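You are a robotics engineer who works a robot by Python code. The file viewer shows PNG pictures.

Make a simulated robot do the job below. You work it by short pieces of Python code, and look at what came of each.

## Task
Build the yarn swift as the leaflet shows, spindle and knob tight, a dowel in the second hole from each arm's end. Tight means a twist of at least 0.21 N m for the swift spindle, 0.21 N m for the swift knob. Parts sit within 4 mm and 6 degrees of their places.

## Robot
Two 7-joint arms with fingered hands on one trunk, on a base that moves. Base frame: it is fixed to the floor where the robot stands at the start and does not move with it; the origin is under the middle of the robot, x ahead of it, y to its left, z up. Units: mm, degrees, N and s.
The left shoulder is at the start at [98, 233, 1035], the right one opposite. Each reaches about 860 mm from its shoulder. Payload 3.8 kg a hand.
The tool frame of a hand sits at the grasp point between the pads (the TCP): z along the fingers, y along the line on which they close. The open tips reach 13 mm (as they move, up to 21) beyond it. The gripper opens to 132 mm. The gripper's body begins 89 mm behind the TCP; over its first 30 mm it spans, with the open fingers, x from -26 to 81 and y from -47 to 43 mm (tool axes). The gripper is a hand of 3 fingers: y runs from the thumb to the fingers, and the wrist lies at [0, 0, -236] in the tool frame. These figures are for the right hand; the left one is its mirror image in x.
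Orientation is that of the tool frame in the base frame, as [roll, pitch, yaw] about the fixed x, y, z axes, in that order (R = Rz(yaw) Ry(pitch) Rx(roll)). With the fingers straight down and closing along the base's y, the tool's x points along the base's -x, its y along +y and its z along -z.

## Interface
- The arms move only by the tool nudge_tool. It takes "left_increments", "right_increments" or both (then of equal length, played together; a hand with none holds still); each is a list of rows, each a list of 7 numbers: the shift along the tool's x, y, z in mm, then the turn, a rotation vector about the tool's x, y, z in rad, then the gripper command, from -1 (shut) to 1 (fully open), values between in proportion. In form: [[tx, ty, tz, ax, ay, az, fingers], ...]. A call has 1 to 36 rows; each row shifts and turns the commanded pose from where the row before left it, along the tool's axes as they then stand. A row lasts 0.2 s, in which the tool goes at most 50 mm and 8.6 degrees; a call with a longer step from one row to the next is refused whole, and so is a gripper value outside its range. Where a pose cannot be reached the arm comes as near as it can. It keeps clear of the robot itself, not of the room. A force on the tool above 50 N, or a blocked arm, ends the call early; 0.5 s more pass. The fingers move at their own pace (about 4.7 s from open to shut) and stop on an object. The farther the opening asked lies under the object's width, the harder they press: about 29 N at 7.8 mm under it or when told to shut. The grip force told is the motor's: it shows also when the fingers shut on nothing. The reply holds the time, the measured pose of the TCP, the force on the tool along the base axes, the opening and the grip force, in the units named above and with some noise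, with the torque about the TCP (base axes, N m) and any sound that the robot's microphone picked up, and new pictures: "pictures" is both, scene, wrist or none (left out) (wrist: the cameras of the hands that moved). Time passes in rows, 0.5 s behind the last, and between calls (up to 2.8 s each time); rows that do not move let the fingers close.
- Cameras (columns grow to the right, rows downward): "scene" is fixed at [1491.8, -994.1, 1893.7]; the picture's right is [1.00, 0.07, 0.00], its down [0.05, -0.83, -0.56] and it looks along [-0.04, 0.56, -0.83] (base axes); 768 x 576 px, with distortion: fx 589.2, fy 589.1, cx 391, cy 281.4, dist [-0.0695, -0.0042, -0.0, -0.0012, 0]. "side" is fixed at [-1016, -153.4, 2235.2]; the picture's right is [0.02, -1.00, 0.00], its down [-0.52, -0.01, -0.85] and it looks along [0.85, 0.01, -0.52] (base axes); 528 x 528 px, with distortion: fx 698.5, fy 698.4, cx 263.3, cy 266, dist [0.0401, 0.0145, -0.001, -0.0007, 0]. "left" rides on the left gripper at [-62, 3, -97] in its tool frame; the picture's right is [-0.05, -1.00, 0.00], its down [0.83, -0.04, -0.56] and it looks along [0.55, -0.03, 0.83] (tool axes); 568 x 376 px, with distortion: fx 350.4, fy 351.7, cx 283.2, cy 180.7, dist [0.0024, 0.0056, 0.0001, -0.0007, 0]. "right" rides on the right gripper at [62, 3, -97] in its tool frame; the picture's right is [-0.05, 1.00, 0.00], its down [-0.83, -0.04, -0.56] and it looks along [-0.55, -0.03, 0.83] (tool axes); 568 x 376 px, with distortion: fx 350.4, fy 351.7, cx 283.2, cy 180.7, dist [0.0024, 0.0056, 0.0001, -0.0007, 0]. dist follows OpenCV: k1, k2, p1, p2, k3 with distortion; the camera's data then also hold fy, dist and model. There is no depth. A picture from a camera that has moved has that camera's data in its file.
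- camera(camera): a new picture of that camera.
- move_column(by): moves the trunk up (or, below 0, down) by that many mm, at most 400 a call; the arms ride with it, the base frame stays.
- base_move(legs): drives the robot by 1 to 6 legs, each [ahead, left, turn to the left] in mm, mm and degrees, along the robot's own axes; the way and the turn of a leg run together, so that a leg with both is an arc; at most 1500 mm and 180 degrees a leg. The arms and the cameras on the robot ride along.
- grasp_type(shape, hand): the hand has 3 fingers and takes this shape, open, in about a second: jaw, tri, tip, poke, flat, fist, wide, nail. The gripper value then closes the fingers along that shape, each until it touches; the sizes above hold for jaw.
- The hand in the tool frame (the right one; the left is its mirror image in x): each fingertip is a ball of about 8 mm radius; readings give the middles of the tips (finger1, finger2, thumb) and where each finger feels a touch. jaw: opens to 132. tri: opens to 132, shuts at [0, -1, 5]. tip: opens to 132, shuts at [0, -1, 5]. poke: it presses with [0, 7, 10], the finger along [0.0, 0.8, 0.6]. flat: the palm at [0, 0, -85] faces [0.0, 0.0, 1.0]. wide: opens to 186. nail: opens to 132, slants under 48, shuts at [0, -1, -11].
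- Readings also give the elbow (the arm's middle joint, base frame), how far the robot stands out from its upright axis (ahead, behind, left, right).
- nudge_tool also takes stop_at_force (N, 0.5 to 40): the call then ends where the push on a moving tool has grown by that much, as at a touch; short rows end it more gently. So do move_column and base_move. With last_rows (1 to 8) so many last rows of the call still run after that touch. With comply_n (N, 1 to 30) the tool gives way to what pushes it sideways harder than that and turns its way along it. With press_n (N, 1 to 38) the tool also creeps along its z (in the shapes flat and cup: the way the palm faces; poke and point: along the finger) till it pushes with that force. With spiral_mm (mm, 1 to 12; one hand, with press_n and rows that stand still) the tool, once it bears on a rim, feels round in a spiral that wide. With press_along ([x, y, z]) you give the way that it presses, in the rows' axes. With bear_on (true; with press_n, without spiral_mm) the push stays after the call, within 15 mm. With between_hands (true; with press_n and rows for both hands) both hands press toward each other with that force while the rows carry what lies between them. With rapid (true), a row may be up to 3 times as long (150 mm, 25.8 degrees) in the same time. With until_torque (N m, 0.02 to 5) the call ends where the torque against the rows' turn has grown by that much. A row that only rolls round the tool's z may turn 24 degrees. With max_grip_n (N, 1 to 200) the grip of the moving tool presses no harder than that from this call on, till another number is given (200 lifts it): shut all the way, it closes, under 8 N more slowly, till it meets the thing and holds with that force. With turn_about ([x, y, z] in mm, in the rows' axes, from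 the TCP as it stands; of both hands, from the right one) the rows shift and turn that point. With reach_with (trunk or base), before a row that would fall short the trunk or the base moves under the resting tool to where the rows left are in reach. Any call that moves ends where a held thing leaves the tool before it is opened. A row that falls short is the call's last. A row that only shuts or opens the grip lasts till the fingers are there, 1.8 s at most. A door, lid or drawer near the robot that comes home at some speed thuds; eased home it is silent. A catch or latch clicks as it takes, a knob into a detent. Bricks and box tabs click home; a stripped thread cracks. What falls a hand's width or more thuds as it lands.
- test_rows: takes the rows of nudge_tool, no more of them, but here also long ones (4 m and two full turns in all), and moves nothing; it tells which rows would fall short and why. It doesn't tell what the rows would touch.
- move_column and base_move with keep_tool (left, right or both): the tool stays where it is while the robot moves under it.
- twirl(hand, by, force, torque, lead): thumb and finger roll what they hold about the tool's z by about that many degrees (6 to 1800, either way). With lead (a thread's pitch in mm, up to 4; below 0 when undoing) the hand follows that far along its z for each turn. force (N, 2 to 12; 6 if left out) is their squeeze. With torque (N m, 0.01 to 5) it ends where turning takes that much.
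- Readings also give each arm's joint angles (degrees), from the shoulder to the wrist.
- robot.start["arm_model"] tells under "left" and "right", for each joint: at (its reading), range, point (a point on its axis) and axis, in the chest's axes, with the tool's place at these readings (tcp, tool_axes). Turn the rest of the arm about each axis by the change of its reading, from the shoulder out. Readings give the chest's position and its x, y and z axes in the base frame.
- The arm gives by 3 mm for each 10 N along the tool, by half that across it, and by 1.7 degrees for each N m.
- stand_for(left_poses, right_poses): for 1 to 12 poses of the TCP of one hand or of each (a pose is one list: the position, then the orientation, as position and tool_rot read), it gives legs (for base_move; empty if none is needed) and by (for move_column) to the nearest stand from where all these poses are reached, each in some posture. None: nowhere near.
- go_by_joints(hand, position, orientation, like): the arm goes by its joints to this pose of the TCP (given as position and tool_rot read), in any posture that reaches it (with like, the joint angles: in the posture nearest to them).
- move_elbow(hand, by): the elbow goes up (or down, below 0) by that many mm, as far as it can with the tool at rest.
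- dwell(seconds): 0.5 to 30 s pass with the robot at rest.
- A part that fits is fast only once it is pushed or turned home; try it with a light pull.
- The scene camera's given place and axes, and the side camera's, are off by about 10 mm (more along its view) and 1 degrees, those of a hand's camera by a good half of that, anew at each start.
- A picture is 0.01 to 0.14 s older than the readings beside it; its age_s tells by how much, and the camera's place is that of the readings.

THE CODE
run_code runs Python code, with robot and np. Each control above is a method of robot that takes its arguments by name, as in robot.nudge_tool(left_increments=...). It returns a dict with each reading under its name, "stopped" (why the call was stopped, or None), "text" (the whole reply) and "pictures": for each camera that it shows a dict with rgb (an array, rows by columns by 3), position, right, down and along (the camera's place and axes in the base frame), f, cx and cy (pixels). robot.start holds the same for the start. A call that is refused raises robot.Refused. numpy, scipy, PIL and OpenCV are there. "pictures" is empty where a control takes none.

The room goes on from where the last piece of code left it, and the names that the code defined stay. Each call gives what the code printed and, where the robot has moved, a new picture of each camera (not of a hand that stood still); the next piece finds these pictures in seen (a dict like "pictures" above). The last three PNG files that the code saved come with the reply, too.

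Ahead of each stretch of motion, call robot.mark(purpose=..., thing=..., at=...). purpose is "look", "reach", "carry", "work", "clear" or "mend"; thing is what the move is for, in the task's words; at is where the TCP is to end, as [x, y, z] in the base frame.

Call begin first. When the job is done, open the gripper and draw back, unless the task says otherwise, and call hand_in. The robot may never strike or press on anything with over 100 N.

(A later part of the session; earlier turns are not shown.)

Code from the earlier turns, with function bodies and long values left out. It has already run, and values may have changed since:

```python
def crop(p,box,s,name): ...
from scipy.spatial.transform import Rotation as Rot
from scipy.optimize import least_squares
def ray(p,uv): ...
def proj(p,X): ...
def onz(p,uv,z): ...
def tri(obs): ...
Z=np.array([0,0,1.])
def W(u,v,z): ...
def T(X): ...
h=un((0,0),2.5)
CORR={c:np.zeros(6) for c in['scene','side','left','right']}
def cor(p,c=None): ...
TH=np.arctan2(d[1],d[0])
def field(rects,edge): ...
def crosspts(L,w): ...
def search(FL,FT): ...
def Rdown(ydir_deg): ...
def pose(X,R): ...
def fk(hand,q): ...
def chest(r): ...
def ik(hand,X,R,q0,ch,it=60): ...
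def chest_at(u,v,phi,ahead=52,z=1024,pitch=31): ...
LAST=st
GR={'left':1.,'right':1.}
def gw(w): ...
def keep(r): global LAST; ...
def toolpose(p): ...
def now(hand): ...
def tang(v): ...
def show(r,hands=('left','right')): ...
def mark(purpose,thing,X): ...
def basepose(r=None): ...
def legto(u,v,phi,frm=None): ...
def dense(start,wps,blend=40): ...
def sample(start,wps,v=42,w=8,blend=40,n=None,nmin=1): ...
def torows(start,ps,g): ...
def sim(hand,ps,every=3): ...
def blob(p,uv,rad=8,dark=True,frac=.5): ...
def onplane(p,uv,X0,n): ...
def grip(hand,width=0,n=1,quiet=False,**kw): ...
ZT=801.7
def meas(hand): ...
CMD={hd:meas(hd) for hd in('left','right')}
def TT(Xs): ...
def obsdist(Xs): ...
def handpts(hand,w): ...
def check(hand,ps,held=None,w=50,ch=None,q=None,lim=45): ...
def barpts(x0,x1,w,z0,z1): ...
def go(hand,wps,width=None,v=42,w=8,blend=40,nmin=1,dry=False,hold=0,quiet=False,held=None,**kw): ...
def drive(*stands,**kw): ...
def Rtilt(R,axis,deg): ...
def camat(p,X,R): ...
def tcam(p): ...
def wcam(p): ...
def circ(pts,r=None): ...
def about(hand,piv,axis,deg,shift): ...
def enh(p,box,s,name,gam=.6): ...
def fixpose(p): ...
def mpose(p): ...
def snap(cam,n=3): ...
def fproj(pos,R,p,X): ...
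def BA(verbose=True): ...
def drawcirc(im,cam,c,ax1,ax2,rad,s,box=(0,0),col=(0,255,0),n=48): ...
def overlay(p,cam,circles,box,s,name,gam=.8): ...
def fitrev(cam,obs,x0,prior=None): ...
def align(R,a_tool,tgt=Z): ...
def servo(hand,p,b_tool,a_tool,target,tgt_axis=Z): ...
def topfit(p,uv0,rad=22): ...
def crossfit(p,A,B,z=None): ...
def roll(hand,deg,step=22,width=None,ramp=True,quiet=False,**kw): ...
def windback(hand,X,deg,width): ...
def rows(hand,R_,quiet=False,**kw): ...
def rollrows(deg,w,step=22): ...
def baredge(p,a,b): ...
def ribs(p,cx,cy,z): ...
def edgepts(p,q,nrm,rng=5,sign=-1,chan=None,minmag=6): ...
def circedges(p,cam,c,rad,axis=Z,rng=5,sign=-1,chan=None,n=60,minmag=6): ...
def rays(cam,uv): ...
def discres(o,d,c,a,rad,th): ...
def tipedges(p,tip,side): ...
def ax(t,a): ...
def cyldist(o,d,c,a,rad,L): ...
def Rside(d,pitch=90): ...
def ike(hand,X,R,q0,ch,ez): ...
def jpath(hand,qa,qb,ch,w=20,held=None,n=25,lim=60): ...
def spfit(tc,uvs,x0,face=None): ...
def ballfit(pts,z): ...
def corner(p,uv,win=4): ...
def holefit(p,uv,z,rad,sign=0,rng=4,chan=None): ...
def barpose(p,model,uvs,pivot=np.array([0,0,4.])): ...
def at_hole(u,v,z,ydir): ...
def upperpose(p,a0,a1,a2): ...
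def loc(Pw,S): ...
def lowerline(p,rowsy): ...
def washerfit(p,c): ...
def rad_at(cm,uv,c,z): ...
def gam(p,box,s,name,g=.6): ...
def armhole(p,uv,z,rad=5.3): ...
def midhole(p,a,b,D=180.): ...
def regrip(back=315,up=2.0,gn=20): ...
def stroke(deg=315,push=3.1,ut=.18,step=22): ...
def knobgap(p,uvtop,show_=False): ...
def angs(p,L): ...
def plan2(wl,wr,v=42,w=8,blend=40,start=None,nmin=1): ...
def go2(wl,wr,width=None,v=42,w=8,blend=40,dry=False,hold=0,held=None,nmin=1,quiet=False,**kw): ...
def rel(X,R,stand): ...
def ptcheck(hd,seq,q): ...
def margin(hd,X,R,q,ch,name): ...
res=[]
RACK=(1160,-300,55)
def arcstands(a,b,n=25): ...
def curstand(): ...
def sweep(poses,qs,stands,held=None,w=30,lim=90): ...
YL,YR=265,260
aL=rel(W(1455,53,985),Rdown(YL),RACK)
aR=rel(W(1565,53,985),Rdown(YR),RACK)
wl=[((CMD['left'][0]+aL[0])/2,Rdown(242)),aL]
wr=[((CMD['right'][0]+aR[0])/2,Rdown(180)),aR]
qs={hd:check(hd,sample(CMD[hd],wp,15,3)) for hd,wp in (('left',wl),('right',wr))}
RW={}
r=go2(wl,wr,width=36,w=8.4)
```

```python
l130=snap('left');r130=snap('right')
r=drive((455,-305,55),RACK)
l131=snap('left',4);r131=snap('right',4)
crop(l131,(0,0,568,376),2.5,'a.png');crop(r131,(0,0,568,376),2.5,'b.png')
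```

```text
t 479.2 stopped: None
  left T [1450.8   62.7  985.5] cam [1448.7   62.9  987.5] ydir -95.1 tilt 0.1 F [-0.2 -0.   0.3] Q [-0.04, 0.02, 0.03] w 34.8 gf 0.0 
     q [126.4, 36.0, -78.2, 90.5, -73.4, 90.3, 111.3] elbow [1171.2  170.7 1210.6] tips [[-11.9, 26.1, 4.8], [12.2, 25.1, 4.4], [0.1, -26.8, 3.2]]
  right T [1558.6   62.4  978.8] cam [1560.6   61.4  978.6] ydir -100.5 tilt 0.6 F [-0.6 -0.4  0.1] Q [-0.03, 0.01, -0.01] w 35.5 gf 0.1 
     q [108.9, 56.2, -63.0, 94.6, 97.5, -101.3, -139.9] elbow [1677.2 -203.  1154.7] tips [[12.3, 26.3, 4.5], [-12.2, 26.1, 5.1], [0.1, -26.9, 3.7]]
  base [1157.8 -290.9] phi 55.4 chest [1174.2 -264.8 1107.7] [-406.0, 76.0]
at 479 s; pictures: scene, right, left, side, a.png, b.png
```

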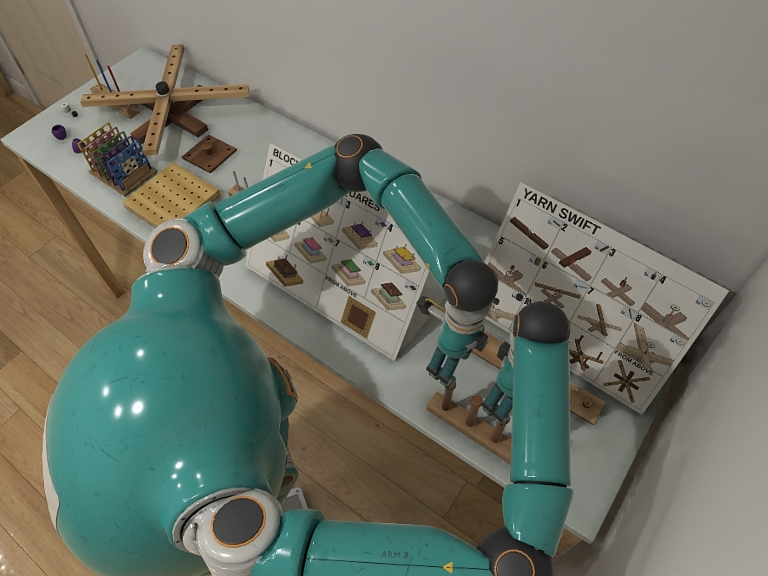

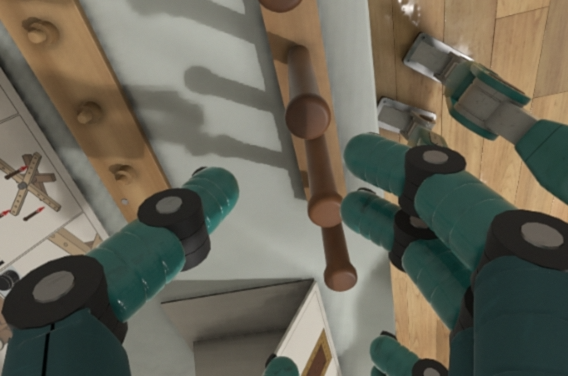

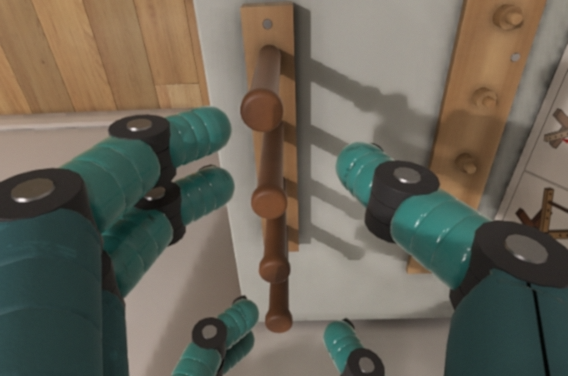

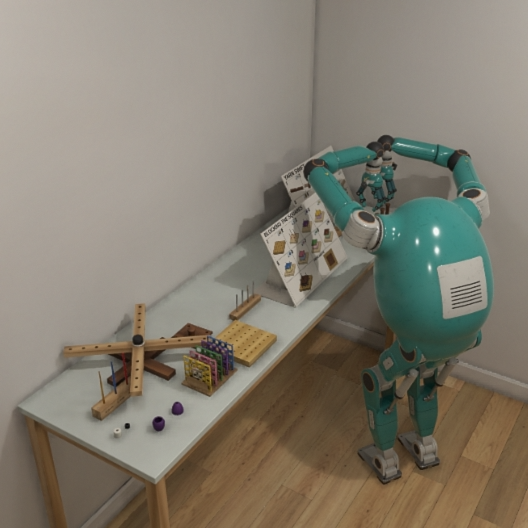

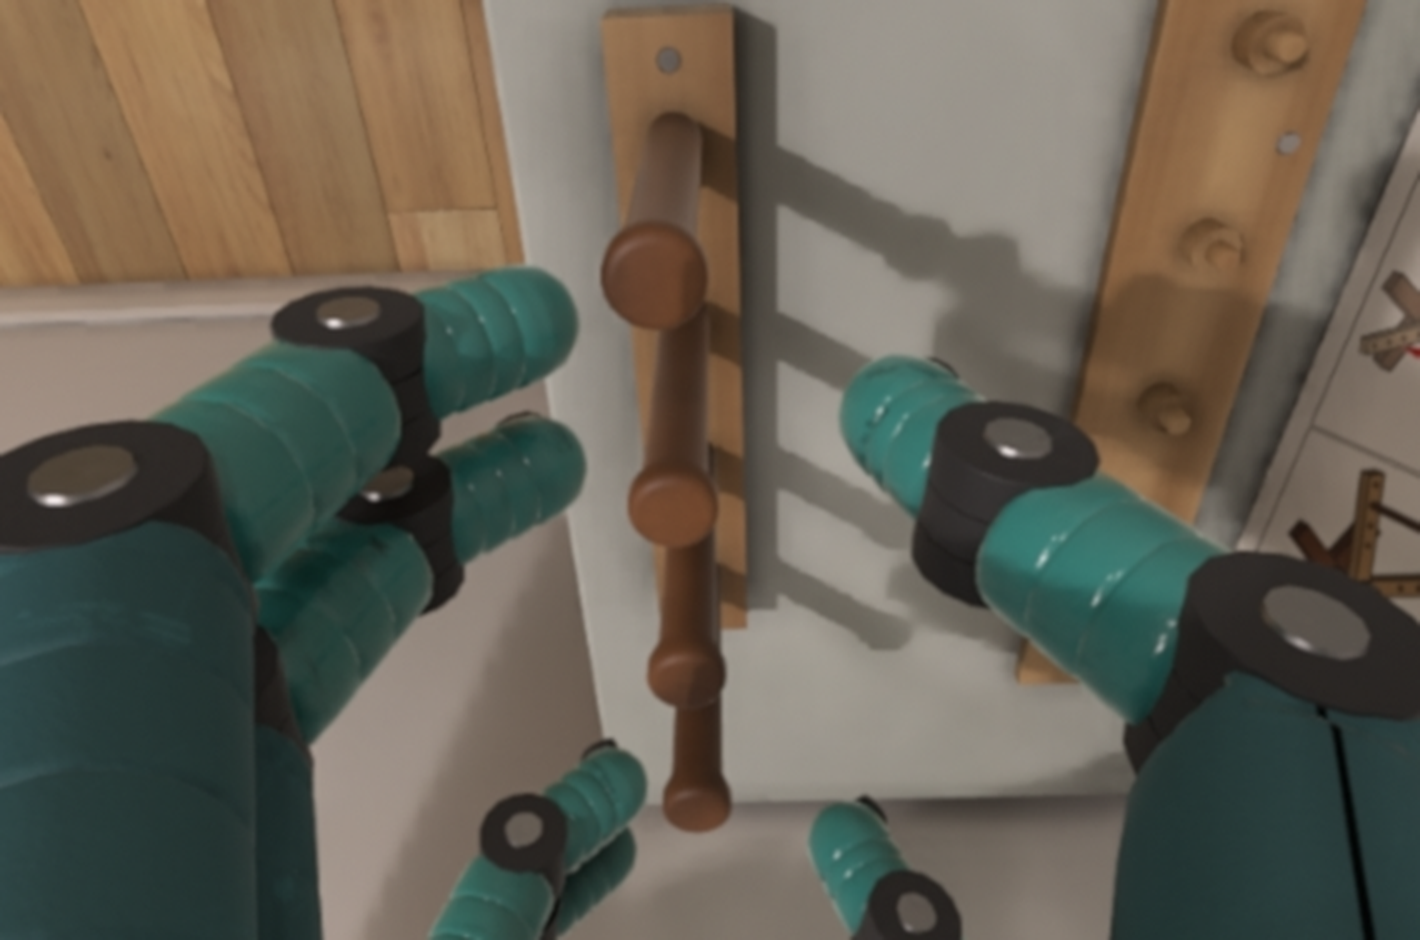

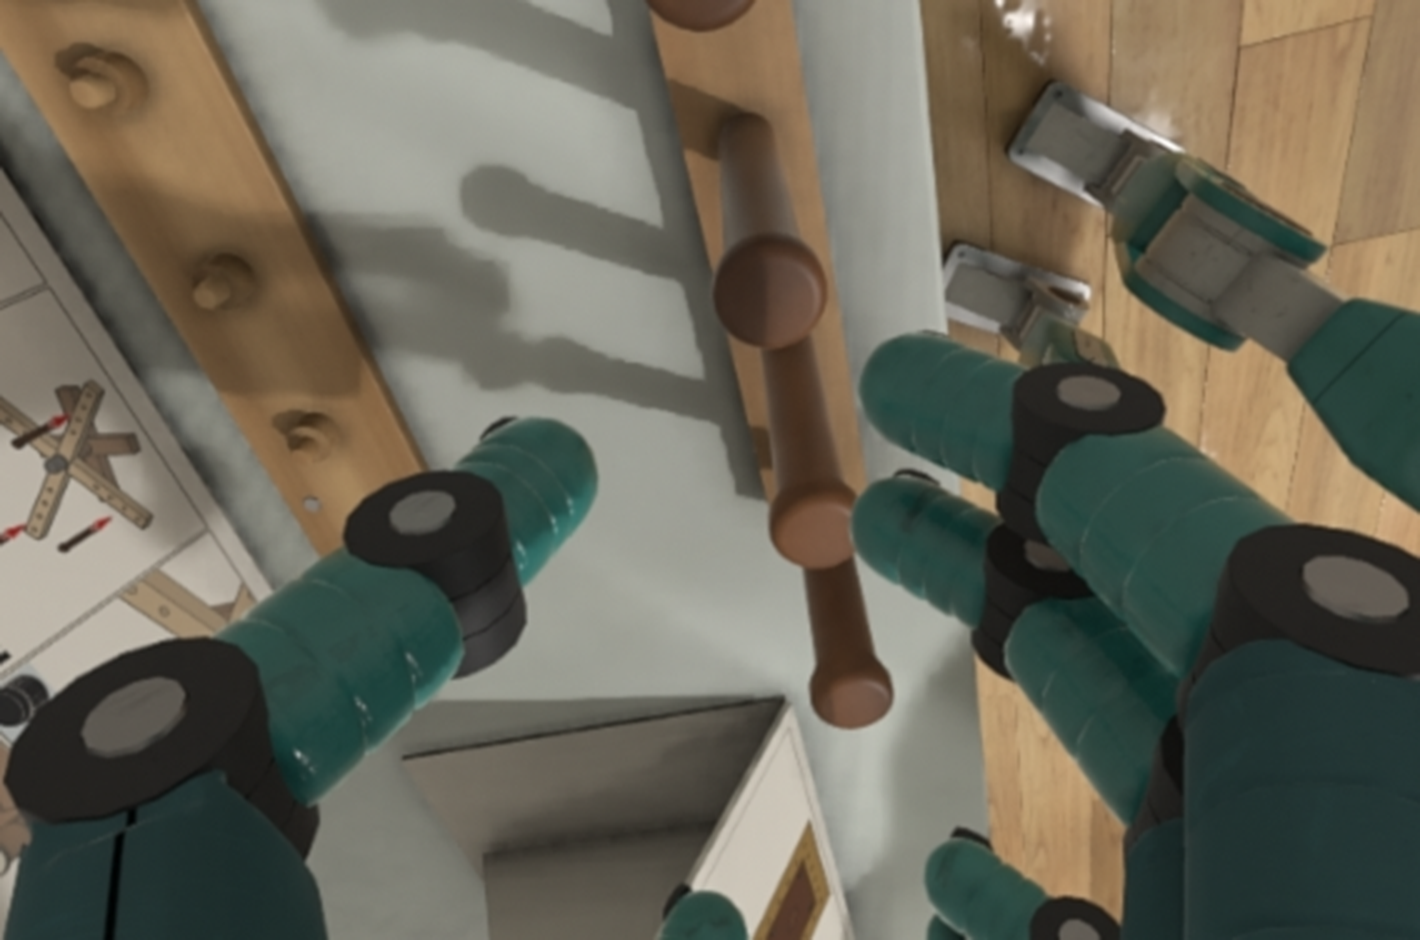

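```python
print(CORR)
HL=[(654,275),(673,505),(686,672),(697,801)];HR=[(851,692),(814,523),(769,291)]
for a,b in zip(HL,HR):
    print(T(onz(cor(l131),h(*a),ZT+126)),T(onz(cor(r131),h(*b),ZT+126)))
    o1,o2=np.array(cor(l131)['position']),np.array(cor(r131)['position']);d1=onz(cor(l131),h(*a),ZT)-o1;d2=onz(cor(r131),h(*b),ZT)-o2
    t=np.linalg.lstsq(np.c_[d1,-d2],o2-o1,rcond=None)[0];print('  tri',T(o1+t[0]*d1),T(o2+t[1]*d2))
print(T(onz(cor(l131),h(*HL[3]),ZT+126)))
print(T(toolpose(l131)[0]),T(toolpose(r131)[0]))
```

```text
{'scene': array([ 1.4,  0.2,  7.5,  0.8, -0.5, -0.5]), 'side': array([-5.2,  5.7,  3.7,  0.6, -0.3,  0.2]), 'left': array([-0.1,  2.6, -3.9,  0.2, -0.3,  0.3]), 'right': array([-2. , -6.9, -4.8, -0.1, -0. , -0.6])}
[1452.2   51.5  927.7] [1454.6   52.   927.7]
  tri [1452.8   51.3  926.3] [1452.8   52.   926.2]
[1507.7   51.5  927.7] [1509.4   52.4  927.7]
  tri [1508.4   51.4  926.6] [1508.5   52.5  926.6]
[1562.2   51.3  927.7] [1564.    51.8  927.7]
  tri [1563.4   51.2  926.6] [1563.5   51.9  926.6]
[1617.    51.4  927.7]
[1449.8   62.8  986.5] [1559.6   61.9  978.7]
at 479 s; pictures: none, as the robot has not moved
```

```python
RL,RR=Rdown(265),Rdown(260)
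off=np.array([0,2.6,0])
gL=lambda z:(W(1452.8,51.4,z)-RL@off,RL);gR=lambda z:(W(1563.5,51.9,z)-RR@off,RR)
mark('reach','dowels',gR(880)[0])
r=go2([gL(958),gL(880)],[gR(958),gR(880)],v=18,blend=10)
l132=snap('left',4);r132=snap('right',4)
crop(l132,(0,0,568,376),2.5,'a.png');crop(r132,(0,0,568,376),2.5,'b.png')
```

```text
t 481.2 stopped: None
  left T [1452.6   54.6  877.3] cam [1452.5   53.4  880.3] ydir -95.1 tilt 0.1 F [-0.2 -0.6  0.1] Q [0.01, 0.01, -0.01] w 34.8 gf 0.1 
     q [117.8, 32.5, -84.1, 93.6, -82.7, 81.3, 114.8] elbow [1182.2  176.1 1157.5] tips [[-11.9, 26.1, 4.8], [12.2, 25.1, 4.4], [0.1, -26.8, 3.2]]
  right T [1563.2   54.9  880.2] cam [1563.5   54.2  880.6] ydir -100.1 tilt 0.1 F [0.3 0.7 0.6] Q [0.03, -0.01, 0.02] w 35.5 gf 0.1 
     q [98.4, 56.4, -65.7, 99.5, 88.7, -92.4, -139.8] elbow [1690.2 -217.2 1105.8] tips [[12.3, 26.3, 4.5], [-12.2, 26.1, 5.1], [0.1, -26.9, 3.7]]
  base [1158.2 -290.8] phi 55.4 chest [1176.9 -263.3 1106.7] [-406.0, 76.0]
   {"left joints allow a turn about the tool's z of": [280.0, -60.0], "right joints allow a turn about the tool's z of": [310.0, -30.0]}
    left target [1453.   54.  880.] meas [1452.6   54.   878.8]
    right target [1564.    54.5  880. ] meas [1563.4   54.6  880.4]
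at 481 s; pictures: scene, right, left, side, a.png, b.png
```

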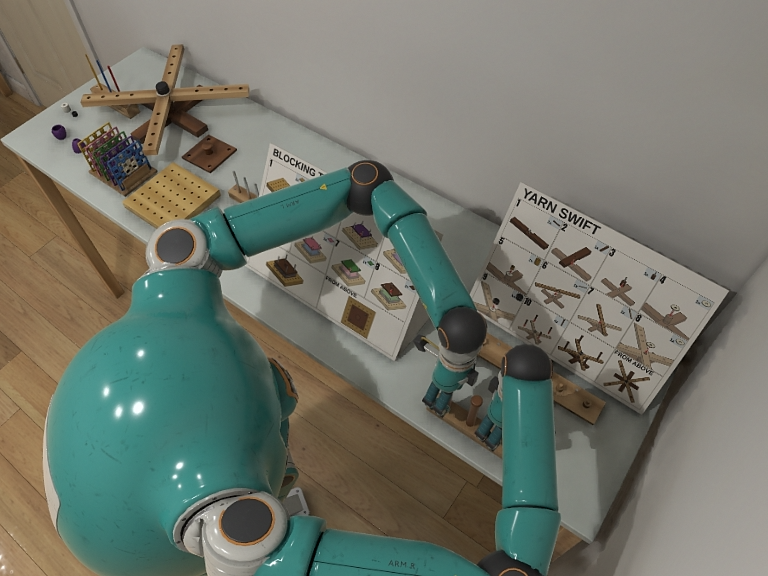

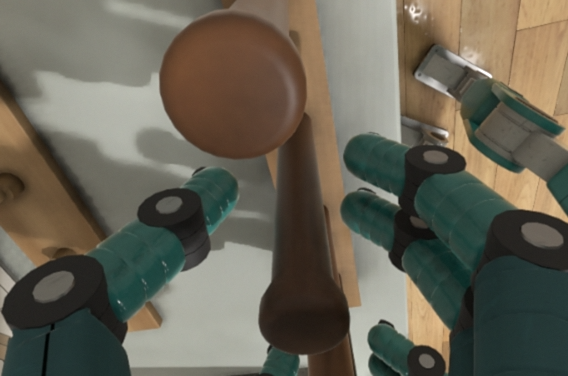

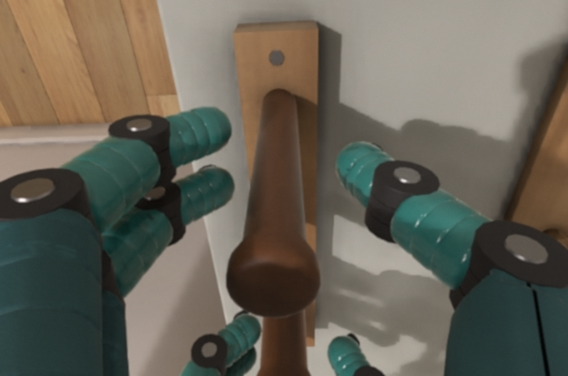

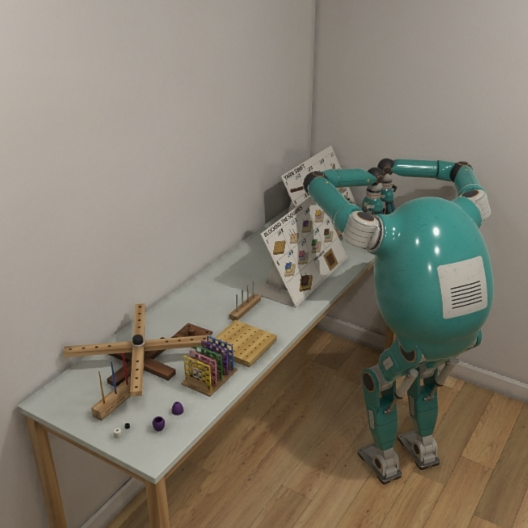

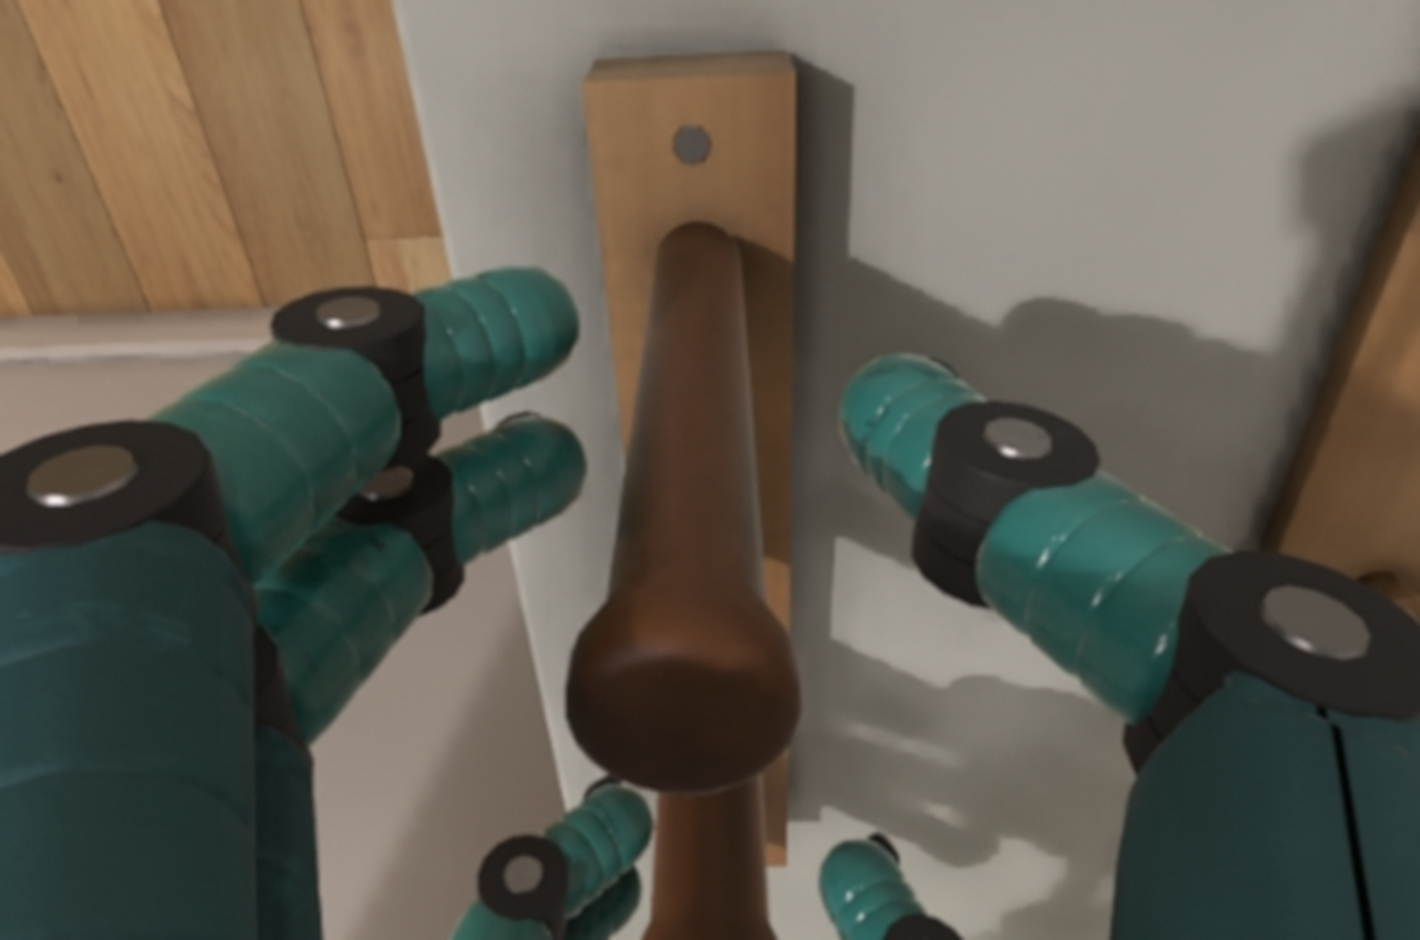

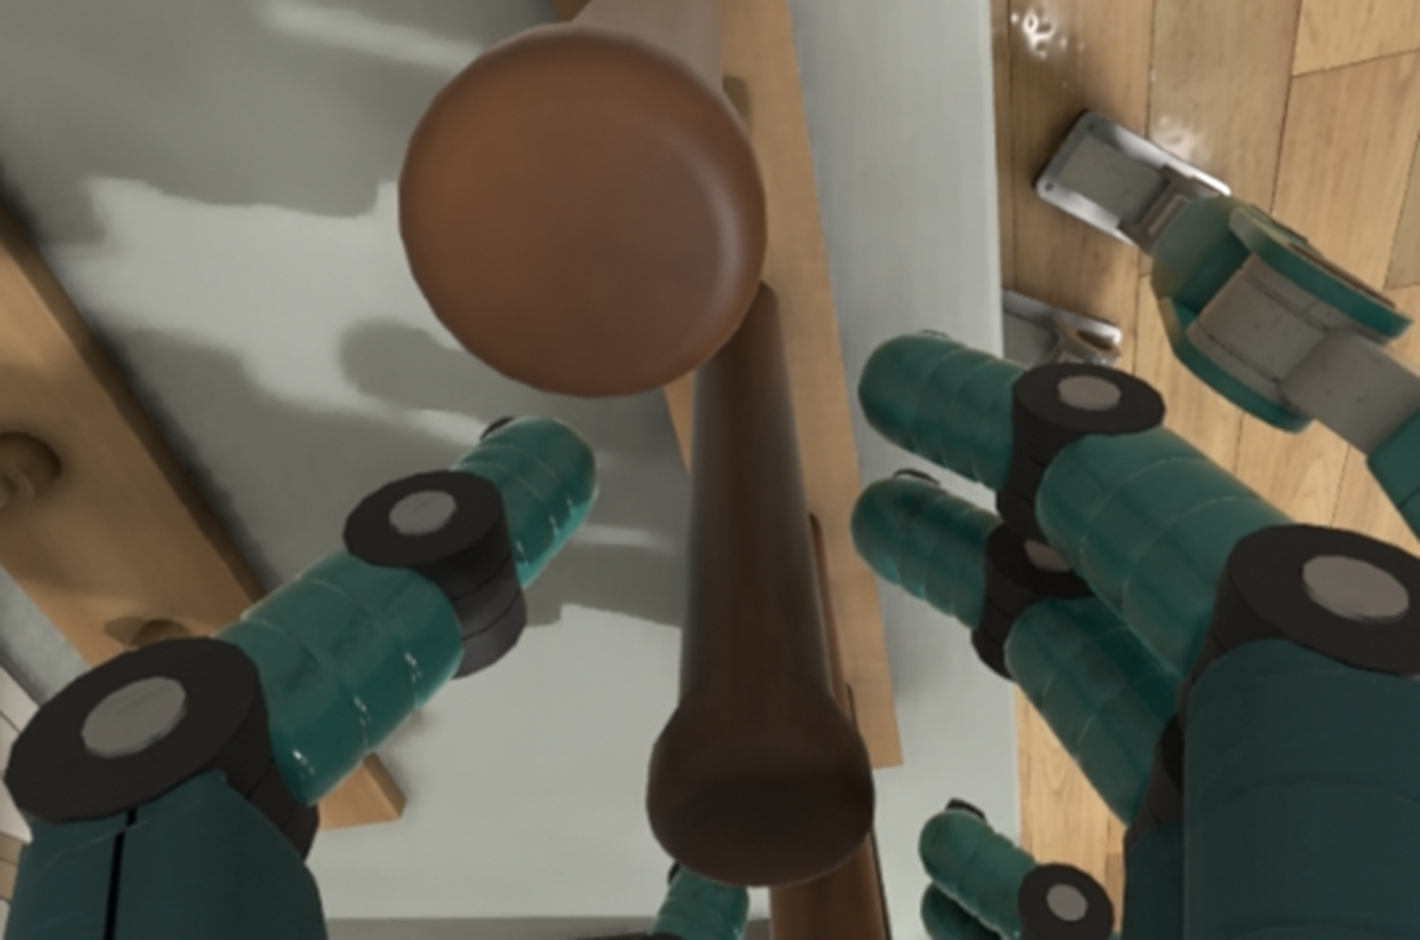

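```python
def shaftfit(p,x0=(0,2.5,0,0),rad=7.5,zr=(-25,52),fixrad=True,vert=None,verbose=True):
    "axis through (x,y,5) with slopes; tool frame"
    cm=tcam(p);o=np.array(cm['position']);x=np.r_[x0,rad].astype(float)
    for it,rng in enumerate((5,3,2.5)):
        c=np.array([x[0],x[1],5]);a=np.array([x[2],x[3],1]);a/=np.linalg.norm(a)
        n_=np.cross(a,c-o);n_/=np.linalg.norm(n_);zs=np.linspace(zr[0],zr[1],40)-5;E=[]
        for sg in (1,-1):
            q=proj(cm,c+zs[:,None]*a+sg*x[4]*n_);q0=proj(cm,c+zs[:,None]*a);nr=(q-q0)/np.linalg.norm(q-q0,axis=1)[:,None]
            E.append(edgepts(p,q,nr,rng,1,None,3)[0])
        D=np.array([ray(cm,e_)[1] for e_ in np.vstack([e_ for e_ in E if len(e_)])])
        def f(x):
            c=np.array([x[0],x[1],5]);a=np.array([x[2],x[3],1]);N=np.cross(D,a);N/=np.linalg.norm(N,axis=1)[:,None]
            return np.r_[abs(N@(c-o))-x[4]]
        if vert is not None:
            s=least_squares(lambda y:f([y[0],y[1],0,0,y[2]]),[x[0],x[1],x[4]],loss='cauchy',f_scale=.1);x=np.array([s.x[0],s.x[1],0,0,s.x[2]])
        else:
            s=least_squares(lambda y:f(np.r_[y,rad]),x[:4],loss='cauchy',f_scale=.1);x=np.r_[s.x,rad]
    if verbose: print('n',[len(e_) for e_ in E],'xy',x[:2].round(2).tolist(),'tilt',np.degrees(x[2:4]).round(2).tolist(),'rad',x[4].round(2),'mad',np.median(abs(s.fun)).round(3))
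    return x
for p in (l132,r132):
    for rad in (7,7.5): shaftfit(p,rad=rad,zr=(-25,52 if p is l132 else 30))
# head centres by two views
for (p1,a),(p2,b) in (((l131,(654,275)),(l132,(683,688))),((r131,(769,291)),(r132,(761,783)))):
    X,res=tri([(cor(p1),h(*a)),(cor(p2),h(*b))]);Xt,Rt=toolpose(p2);print(T(X),res,Rt.T@(X-Xt))
X,res=tri([(cor(l131),h(668,60)),(cor(l132),h(692,145))]);print('screw',T(X),res)
print(tri([(cor(l131),h(*HL[3])),(cor(r132),h(583,211))])[0]@np.eye(3),T(tri([(cor(l131),h(*HL[3])),(cor(r132),h(583,211))])[0]))
for p,nm in ((l132,'a.png'),(r132,'b.png')):
    tips=np.array(p['r'][p['cam']+'_fingertips'])
    overlay(p,tcam(p),[(np.array([0,2.6,56.5]),7.5),(np.array([0,2.6,-46]),10.),(np.array([0,2.6,5]),7.5,(255,0,0))]+[(t,8,(255,255,0)) for t in tips],(150,40,430,376),4,nm)
```

```text
n [40, 33] xy [-4.58, 3.0] tilt [2.15, -0.03] rad 7.0 mad 0.045
n [40, 39] xy [-0.61, 2.99] tilt [2.43, -0.08] rad 7.5 mad 0.04
n [35, 40] xy [5.2, 2.72] tilt [2.72, 0.15] rad 7.0 mad 0.095
n [39, 40] xy [0.22, 2.81] tilt [3.2, 0.19] rad 7.5 mad 0.083
[1453.4   51.2  924.8] [0.0, 0.0] [  1.    2.7 -46. ]
[1564.    51.7  927.8] [0.2, 0.2] [  1.    2.7 -47.4]
screw [1432.5   51.   813.9] [0.2, 0.2]
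[1698.9 -623.4  927.2] [1617.8   51.6  927.2]
at 481 s; pictures: a.png, b.png
```

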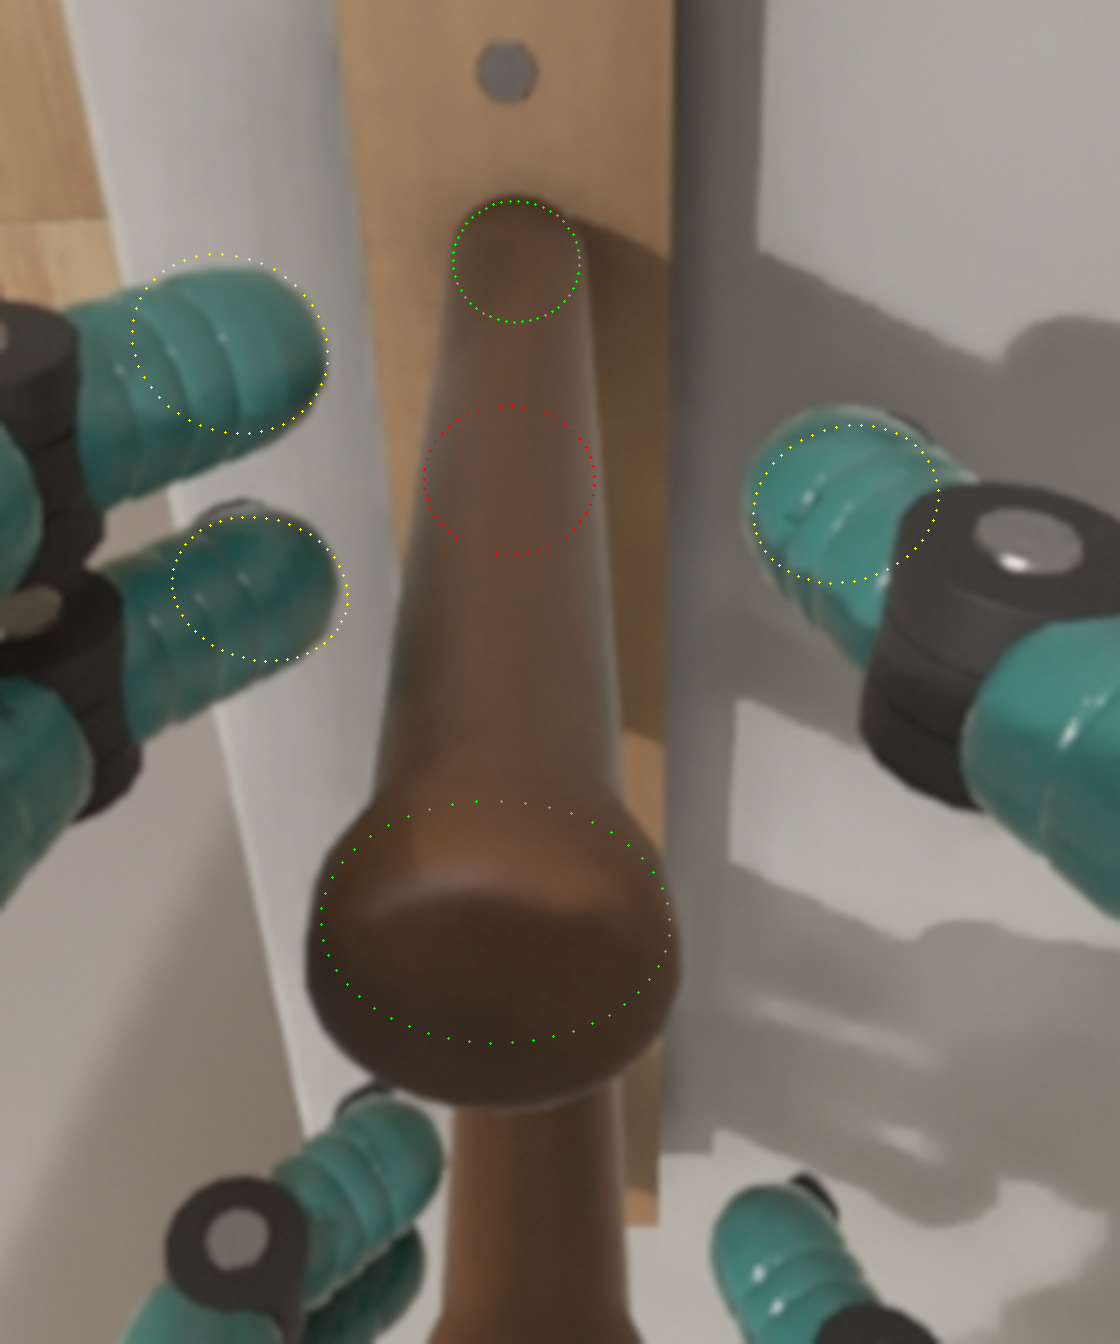

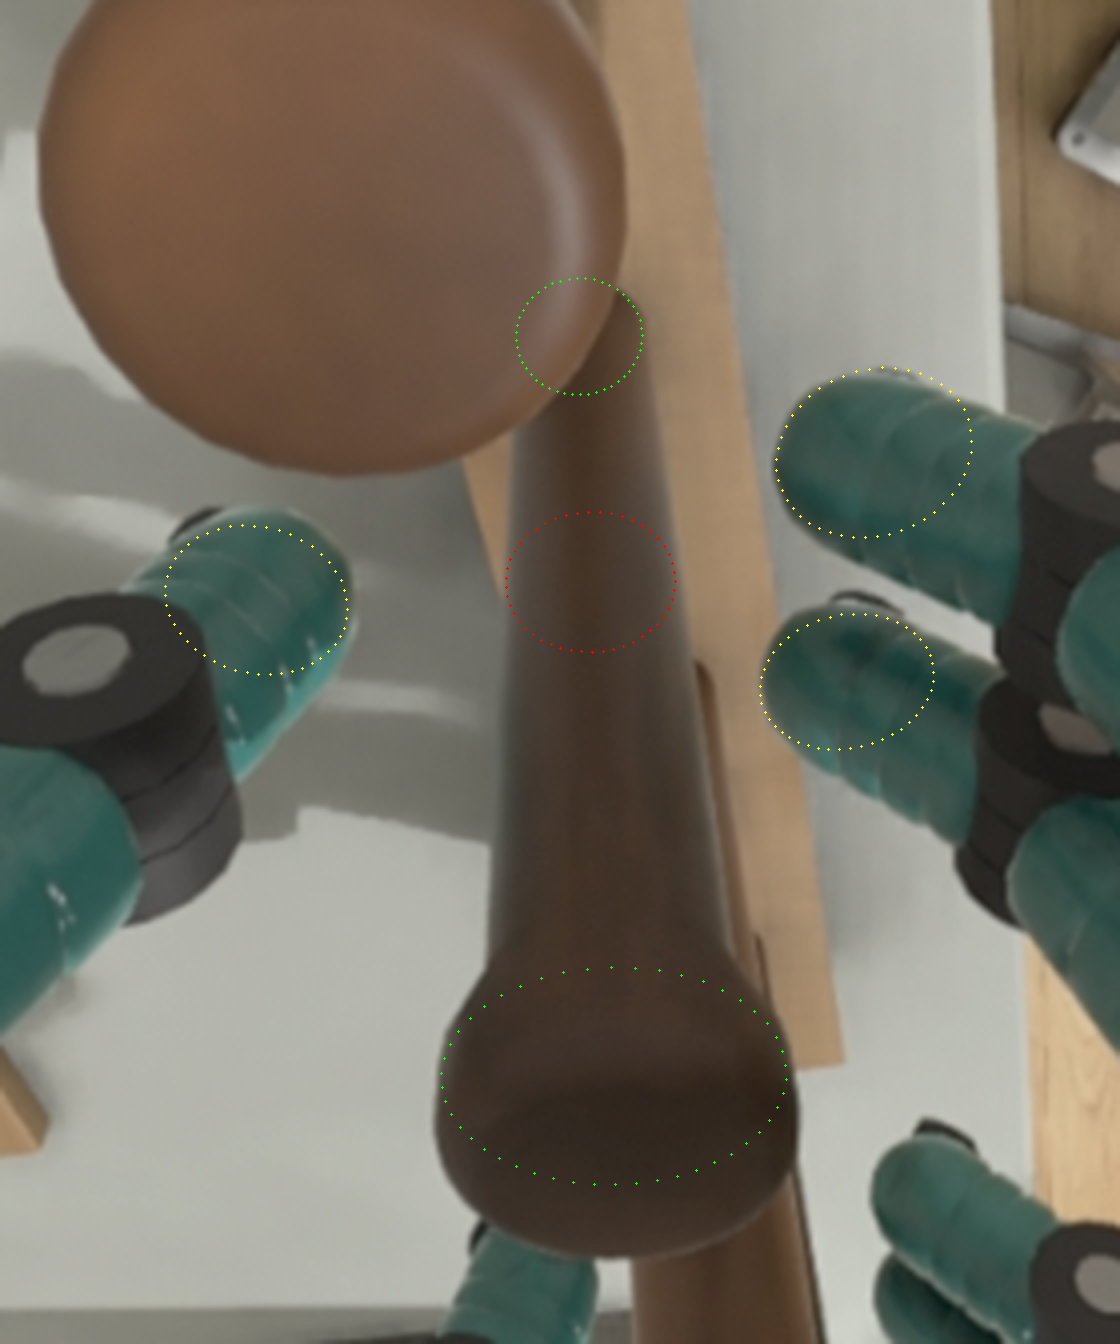

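```python
def grip2(width=0,n=1,**kw):
    for hd in GR: GR[hd]=gw(width)
    r=keep(robot.nudge_tool(left_increments=[[0,0,0,0,0,0,gw(width)]]*n,right_increments=[[0,0,0,0,0,0,gw(width)]]*n,**kw));show(r);return r
r=grip2(0,1,max_grip_n=15)
l133=snap('left',4);r133=snap('right',4)
crop(l133,(0,0,568,376),2.5,'a.png');crop(r133,(0,0,568,376),2.5,'b.png')
for p in (l133,r133): shaftfit(p,zr=(-25,52 if p is l133 else 30))
```

```text
t 483.1 stopped: None
  left T [1452.5   54.7  877.3] cam [1452.3   53.5  880.3] ydir -95.1 tilt 0.1 F [-0.5  0.1  0.6] Q [-0.01, 0.01, -0.01] w 6.0 gf 11.2 
     q [117.8, 32.5, -84.1, 93.6, -82.7, 81.3, 114.8] elbow [1182.2  176.1 1157.5] tips [[-12.5, 11.9, 5.1], [11.5, 10.7, 5.3], [0.5, -10.2, 3.8]]
  right T [1563.2   54.9  880.4] cam [1563.6   54.2  880.8] ydir -100.1 tilt 0.1 F [ 0.   1.3 -0.4] Q [-0.0, 0.02, 0.02] w 5.7 gf 15.2 
     q [98.5, 56.4, -65.7, 99.5, 88.8, -92.4, -139.8] elbow [1690.2 -217.2 1105.8] tips [[12.0, 9.7, 4.9], [-11.2, 10.0, 4.9], [0.2, -11.4, 3.9]]
  base [1158.2 -290.8] phi 55.4 chest [1176.9 -263.3 1106.7] [-406.0, 76.0]
   {'left_mean force': [-0.15, -0.07, 0.14], 'left_touch': [[-6.5, 7.7, 6.1], [6.9, 8.3, 4.8], [0.2, -4.0, 3.7]], 'right_mean force': [-0.15, 0.06, 0.08], 'right_touch': [[7.3, 6.1, 5.1], [-7.0, 6.8, 5.0], [-0.3, -4.6, 3.9]], "left joints allow a turn about the tool's z of": [280.0, -60.0], "right joints allow a turn about the tool's z of": [310.0, -30.0]}
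Traceback (most recent call last):
  File "code173", line 8, in <module>
    for p in (l133,r133): shaftfit(p,zr=(-25,52 if p is l133 else 30))
                          ~~~~~~~~^^^^^^^^^^^^^^^^^^^^^^^^^^^^^^^^^^^^
  File "code172", line 11, in shaftfit
    D=np.array([ray(cm,e_)[1] for e_ in np.vstack([e_ for e_ in E if len(e_)])])
                                        ~~~~~~~~~^^^^^^^^^^^^^^^^^^^^^^^^^^^^^
ValueError: need at least one array to concatenate
at 483 s; pictures: scene, right, left, side, a.png, b.png
```

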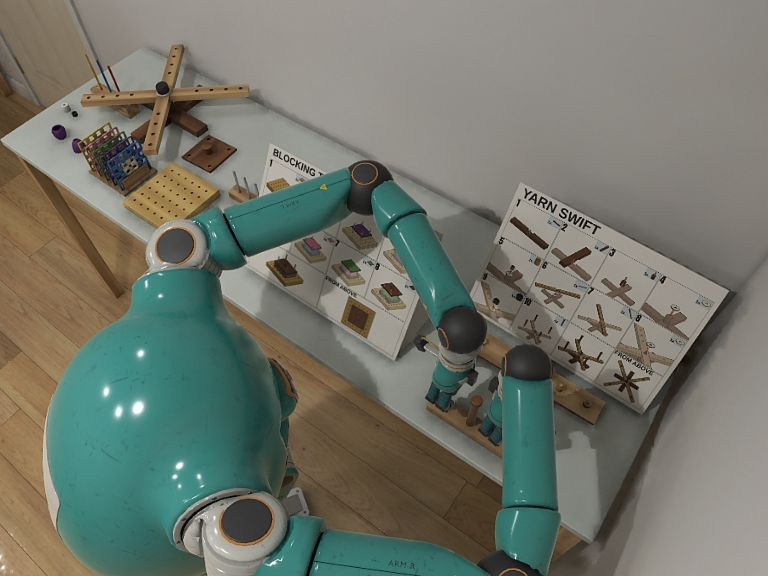

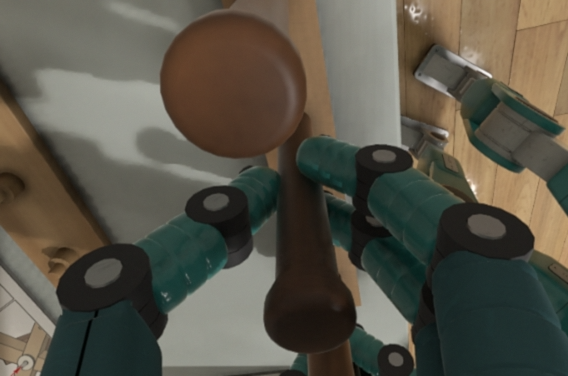

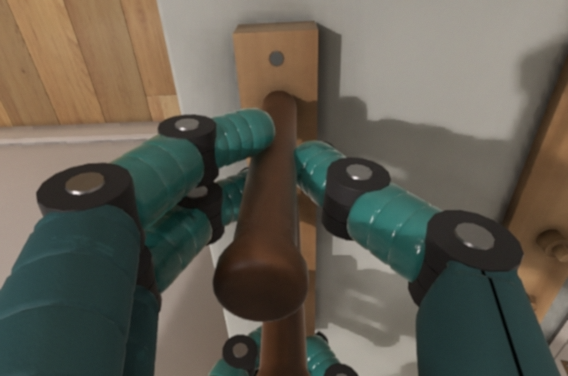

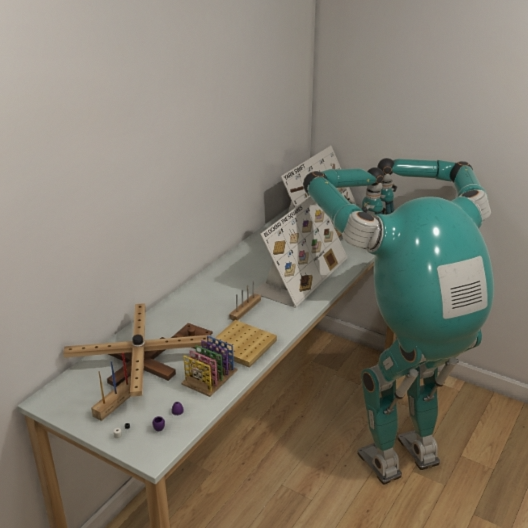

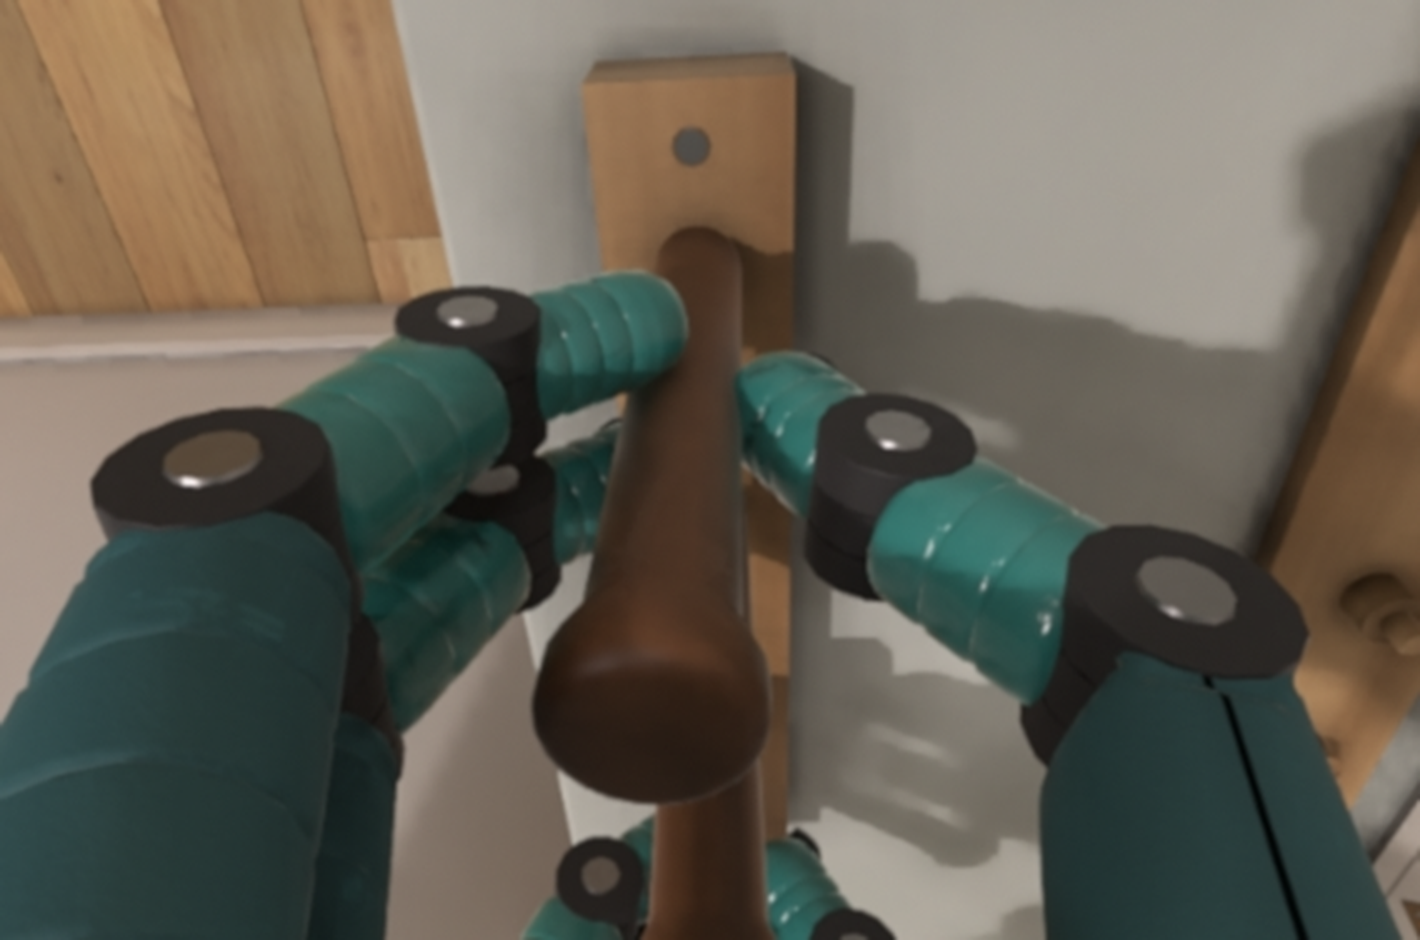

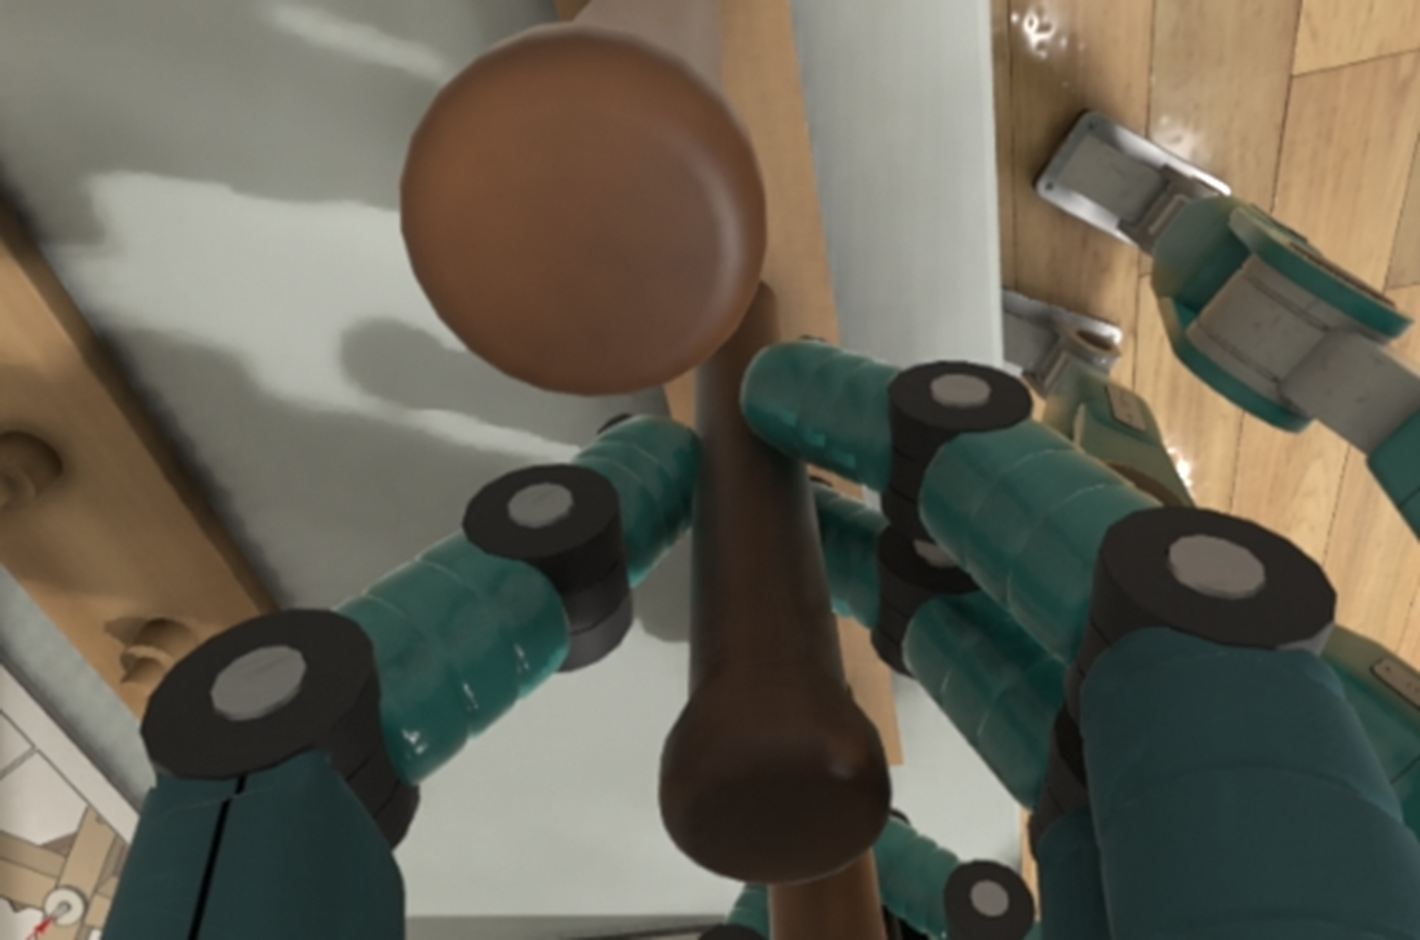

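```python
def rows2(RL_,RR_,quiet=False,**kw):
    RW={};end={}
    for hd,R_ in (('left',RL_),('right',RR_)):
        out=[];X,R=CMD[hd]
        for a in R_:
            out.append([float(v) for v in list(a[:3])+list(np.radians(a[3:6]))+[gw(a[6])]]);X=X+R@np.array(a[:3],float);R=R@Rot.from_rotvec(np.radians(a[3:6])).as_matrix()
        RW[hd+'_increments']=out;end[hd]=(X,R)
    r=keep(robot.nudge_tool(**RW,**kw))
    for hd in end:
        GR[hd]=RW[hd+'_increments'][-1][6];CMD[hd]=meas(hd) if (r['stopped'] or 'press_n' in kw or 'comply_n' in kw) else end[hd]
    if not quiet: show(r)
    return r
mark('carry','dowels',W(475,462,940))
up=[[0,0,-d,0,0,0,0] for d in (3,6,8,8,12,22,32,32,22,10)]
r=rows2(up,up)
l134=snap('left',4);r134=snap('right',4);s134=snap('scene',4)
crop(l134,(0,0,568,376),2.5,'a.png');crop(r134,(0,0,568,376),2.5,'b.png');crop(s134,(400,300,560,460),6,'c.png')
```

```text
t 485.6 stopped: None
  left T [1454.    55.5 1034.4] cam [1452.3   53.5 1037. ] ydir -95.1 tilt 0.1 F [ 0.2 -1.1 -0.4] Q [0.04, 0.03, 0.0] w 5.2 gf 15.0 
     q [130.5, 35.2, -74.9, 86.8, -70.0, 95.3, 110.9] elbow [1178.   158.9 1234. ] tips [[-11.9, 10.7, 4.5], [12.6, 9.4, 5.1], [0.5, -10.2, 3.8]]
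  right T [1562.1   54.9 1036.5] cam [1565.1   55.2 1035.9] ydir -100.1 tilt 0.2 F [ 0.2 -0.6  1. ] Q [0.02, -0.01, 0.02] w 6.4 gf 15.5 
     q [116.5, 58.8, -64.8, 92.8, 103.3, -103.7, -141.6] elbow [1674.9 -215.2 1192. ] tips [[12.0, 9.7, 4.9], [-11.1, 11.4, 5.0], [0.8, -10.8, 2.9]]
  base [1158.2 -290.8] phi 55.4 chest [1177.  -263.1 1106.2] [-406.0, 76.0]
   {'left_touch': [[-6.5, 7.8, 5.4], [6.7, 8.0, 4.8], [-0.2, -3.8, 4.1]], 'right_touch': [[6.4, 6.7, 5.4], [-7.2, 7.0, 4.9], [-0.9, -4.3, 3.7]], "left joints allow a turn about the tool's z of": [280.0, -90.0], "right joints allow a turn about the tool's z of": [320.0, -30.0]}
at 486 s; pictures: scene, right, left, side, a.png, b.png, c.png
```

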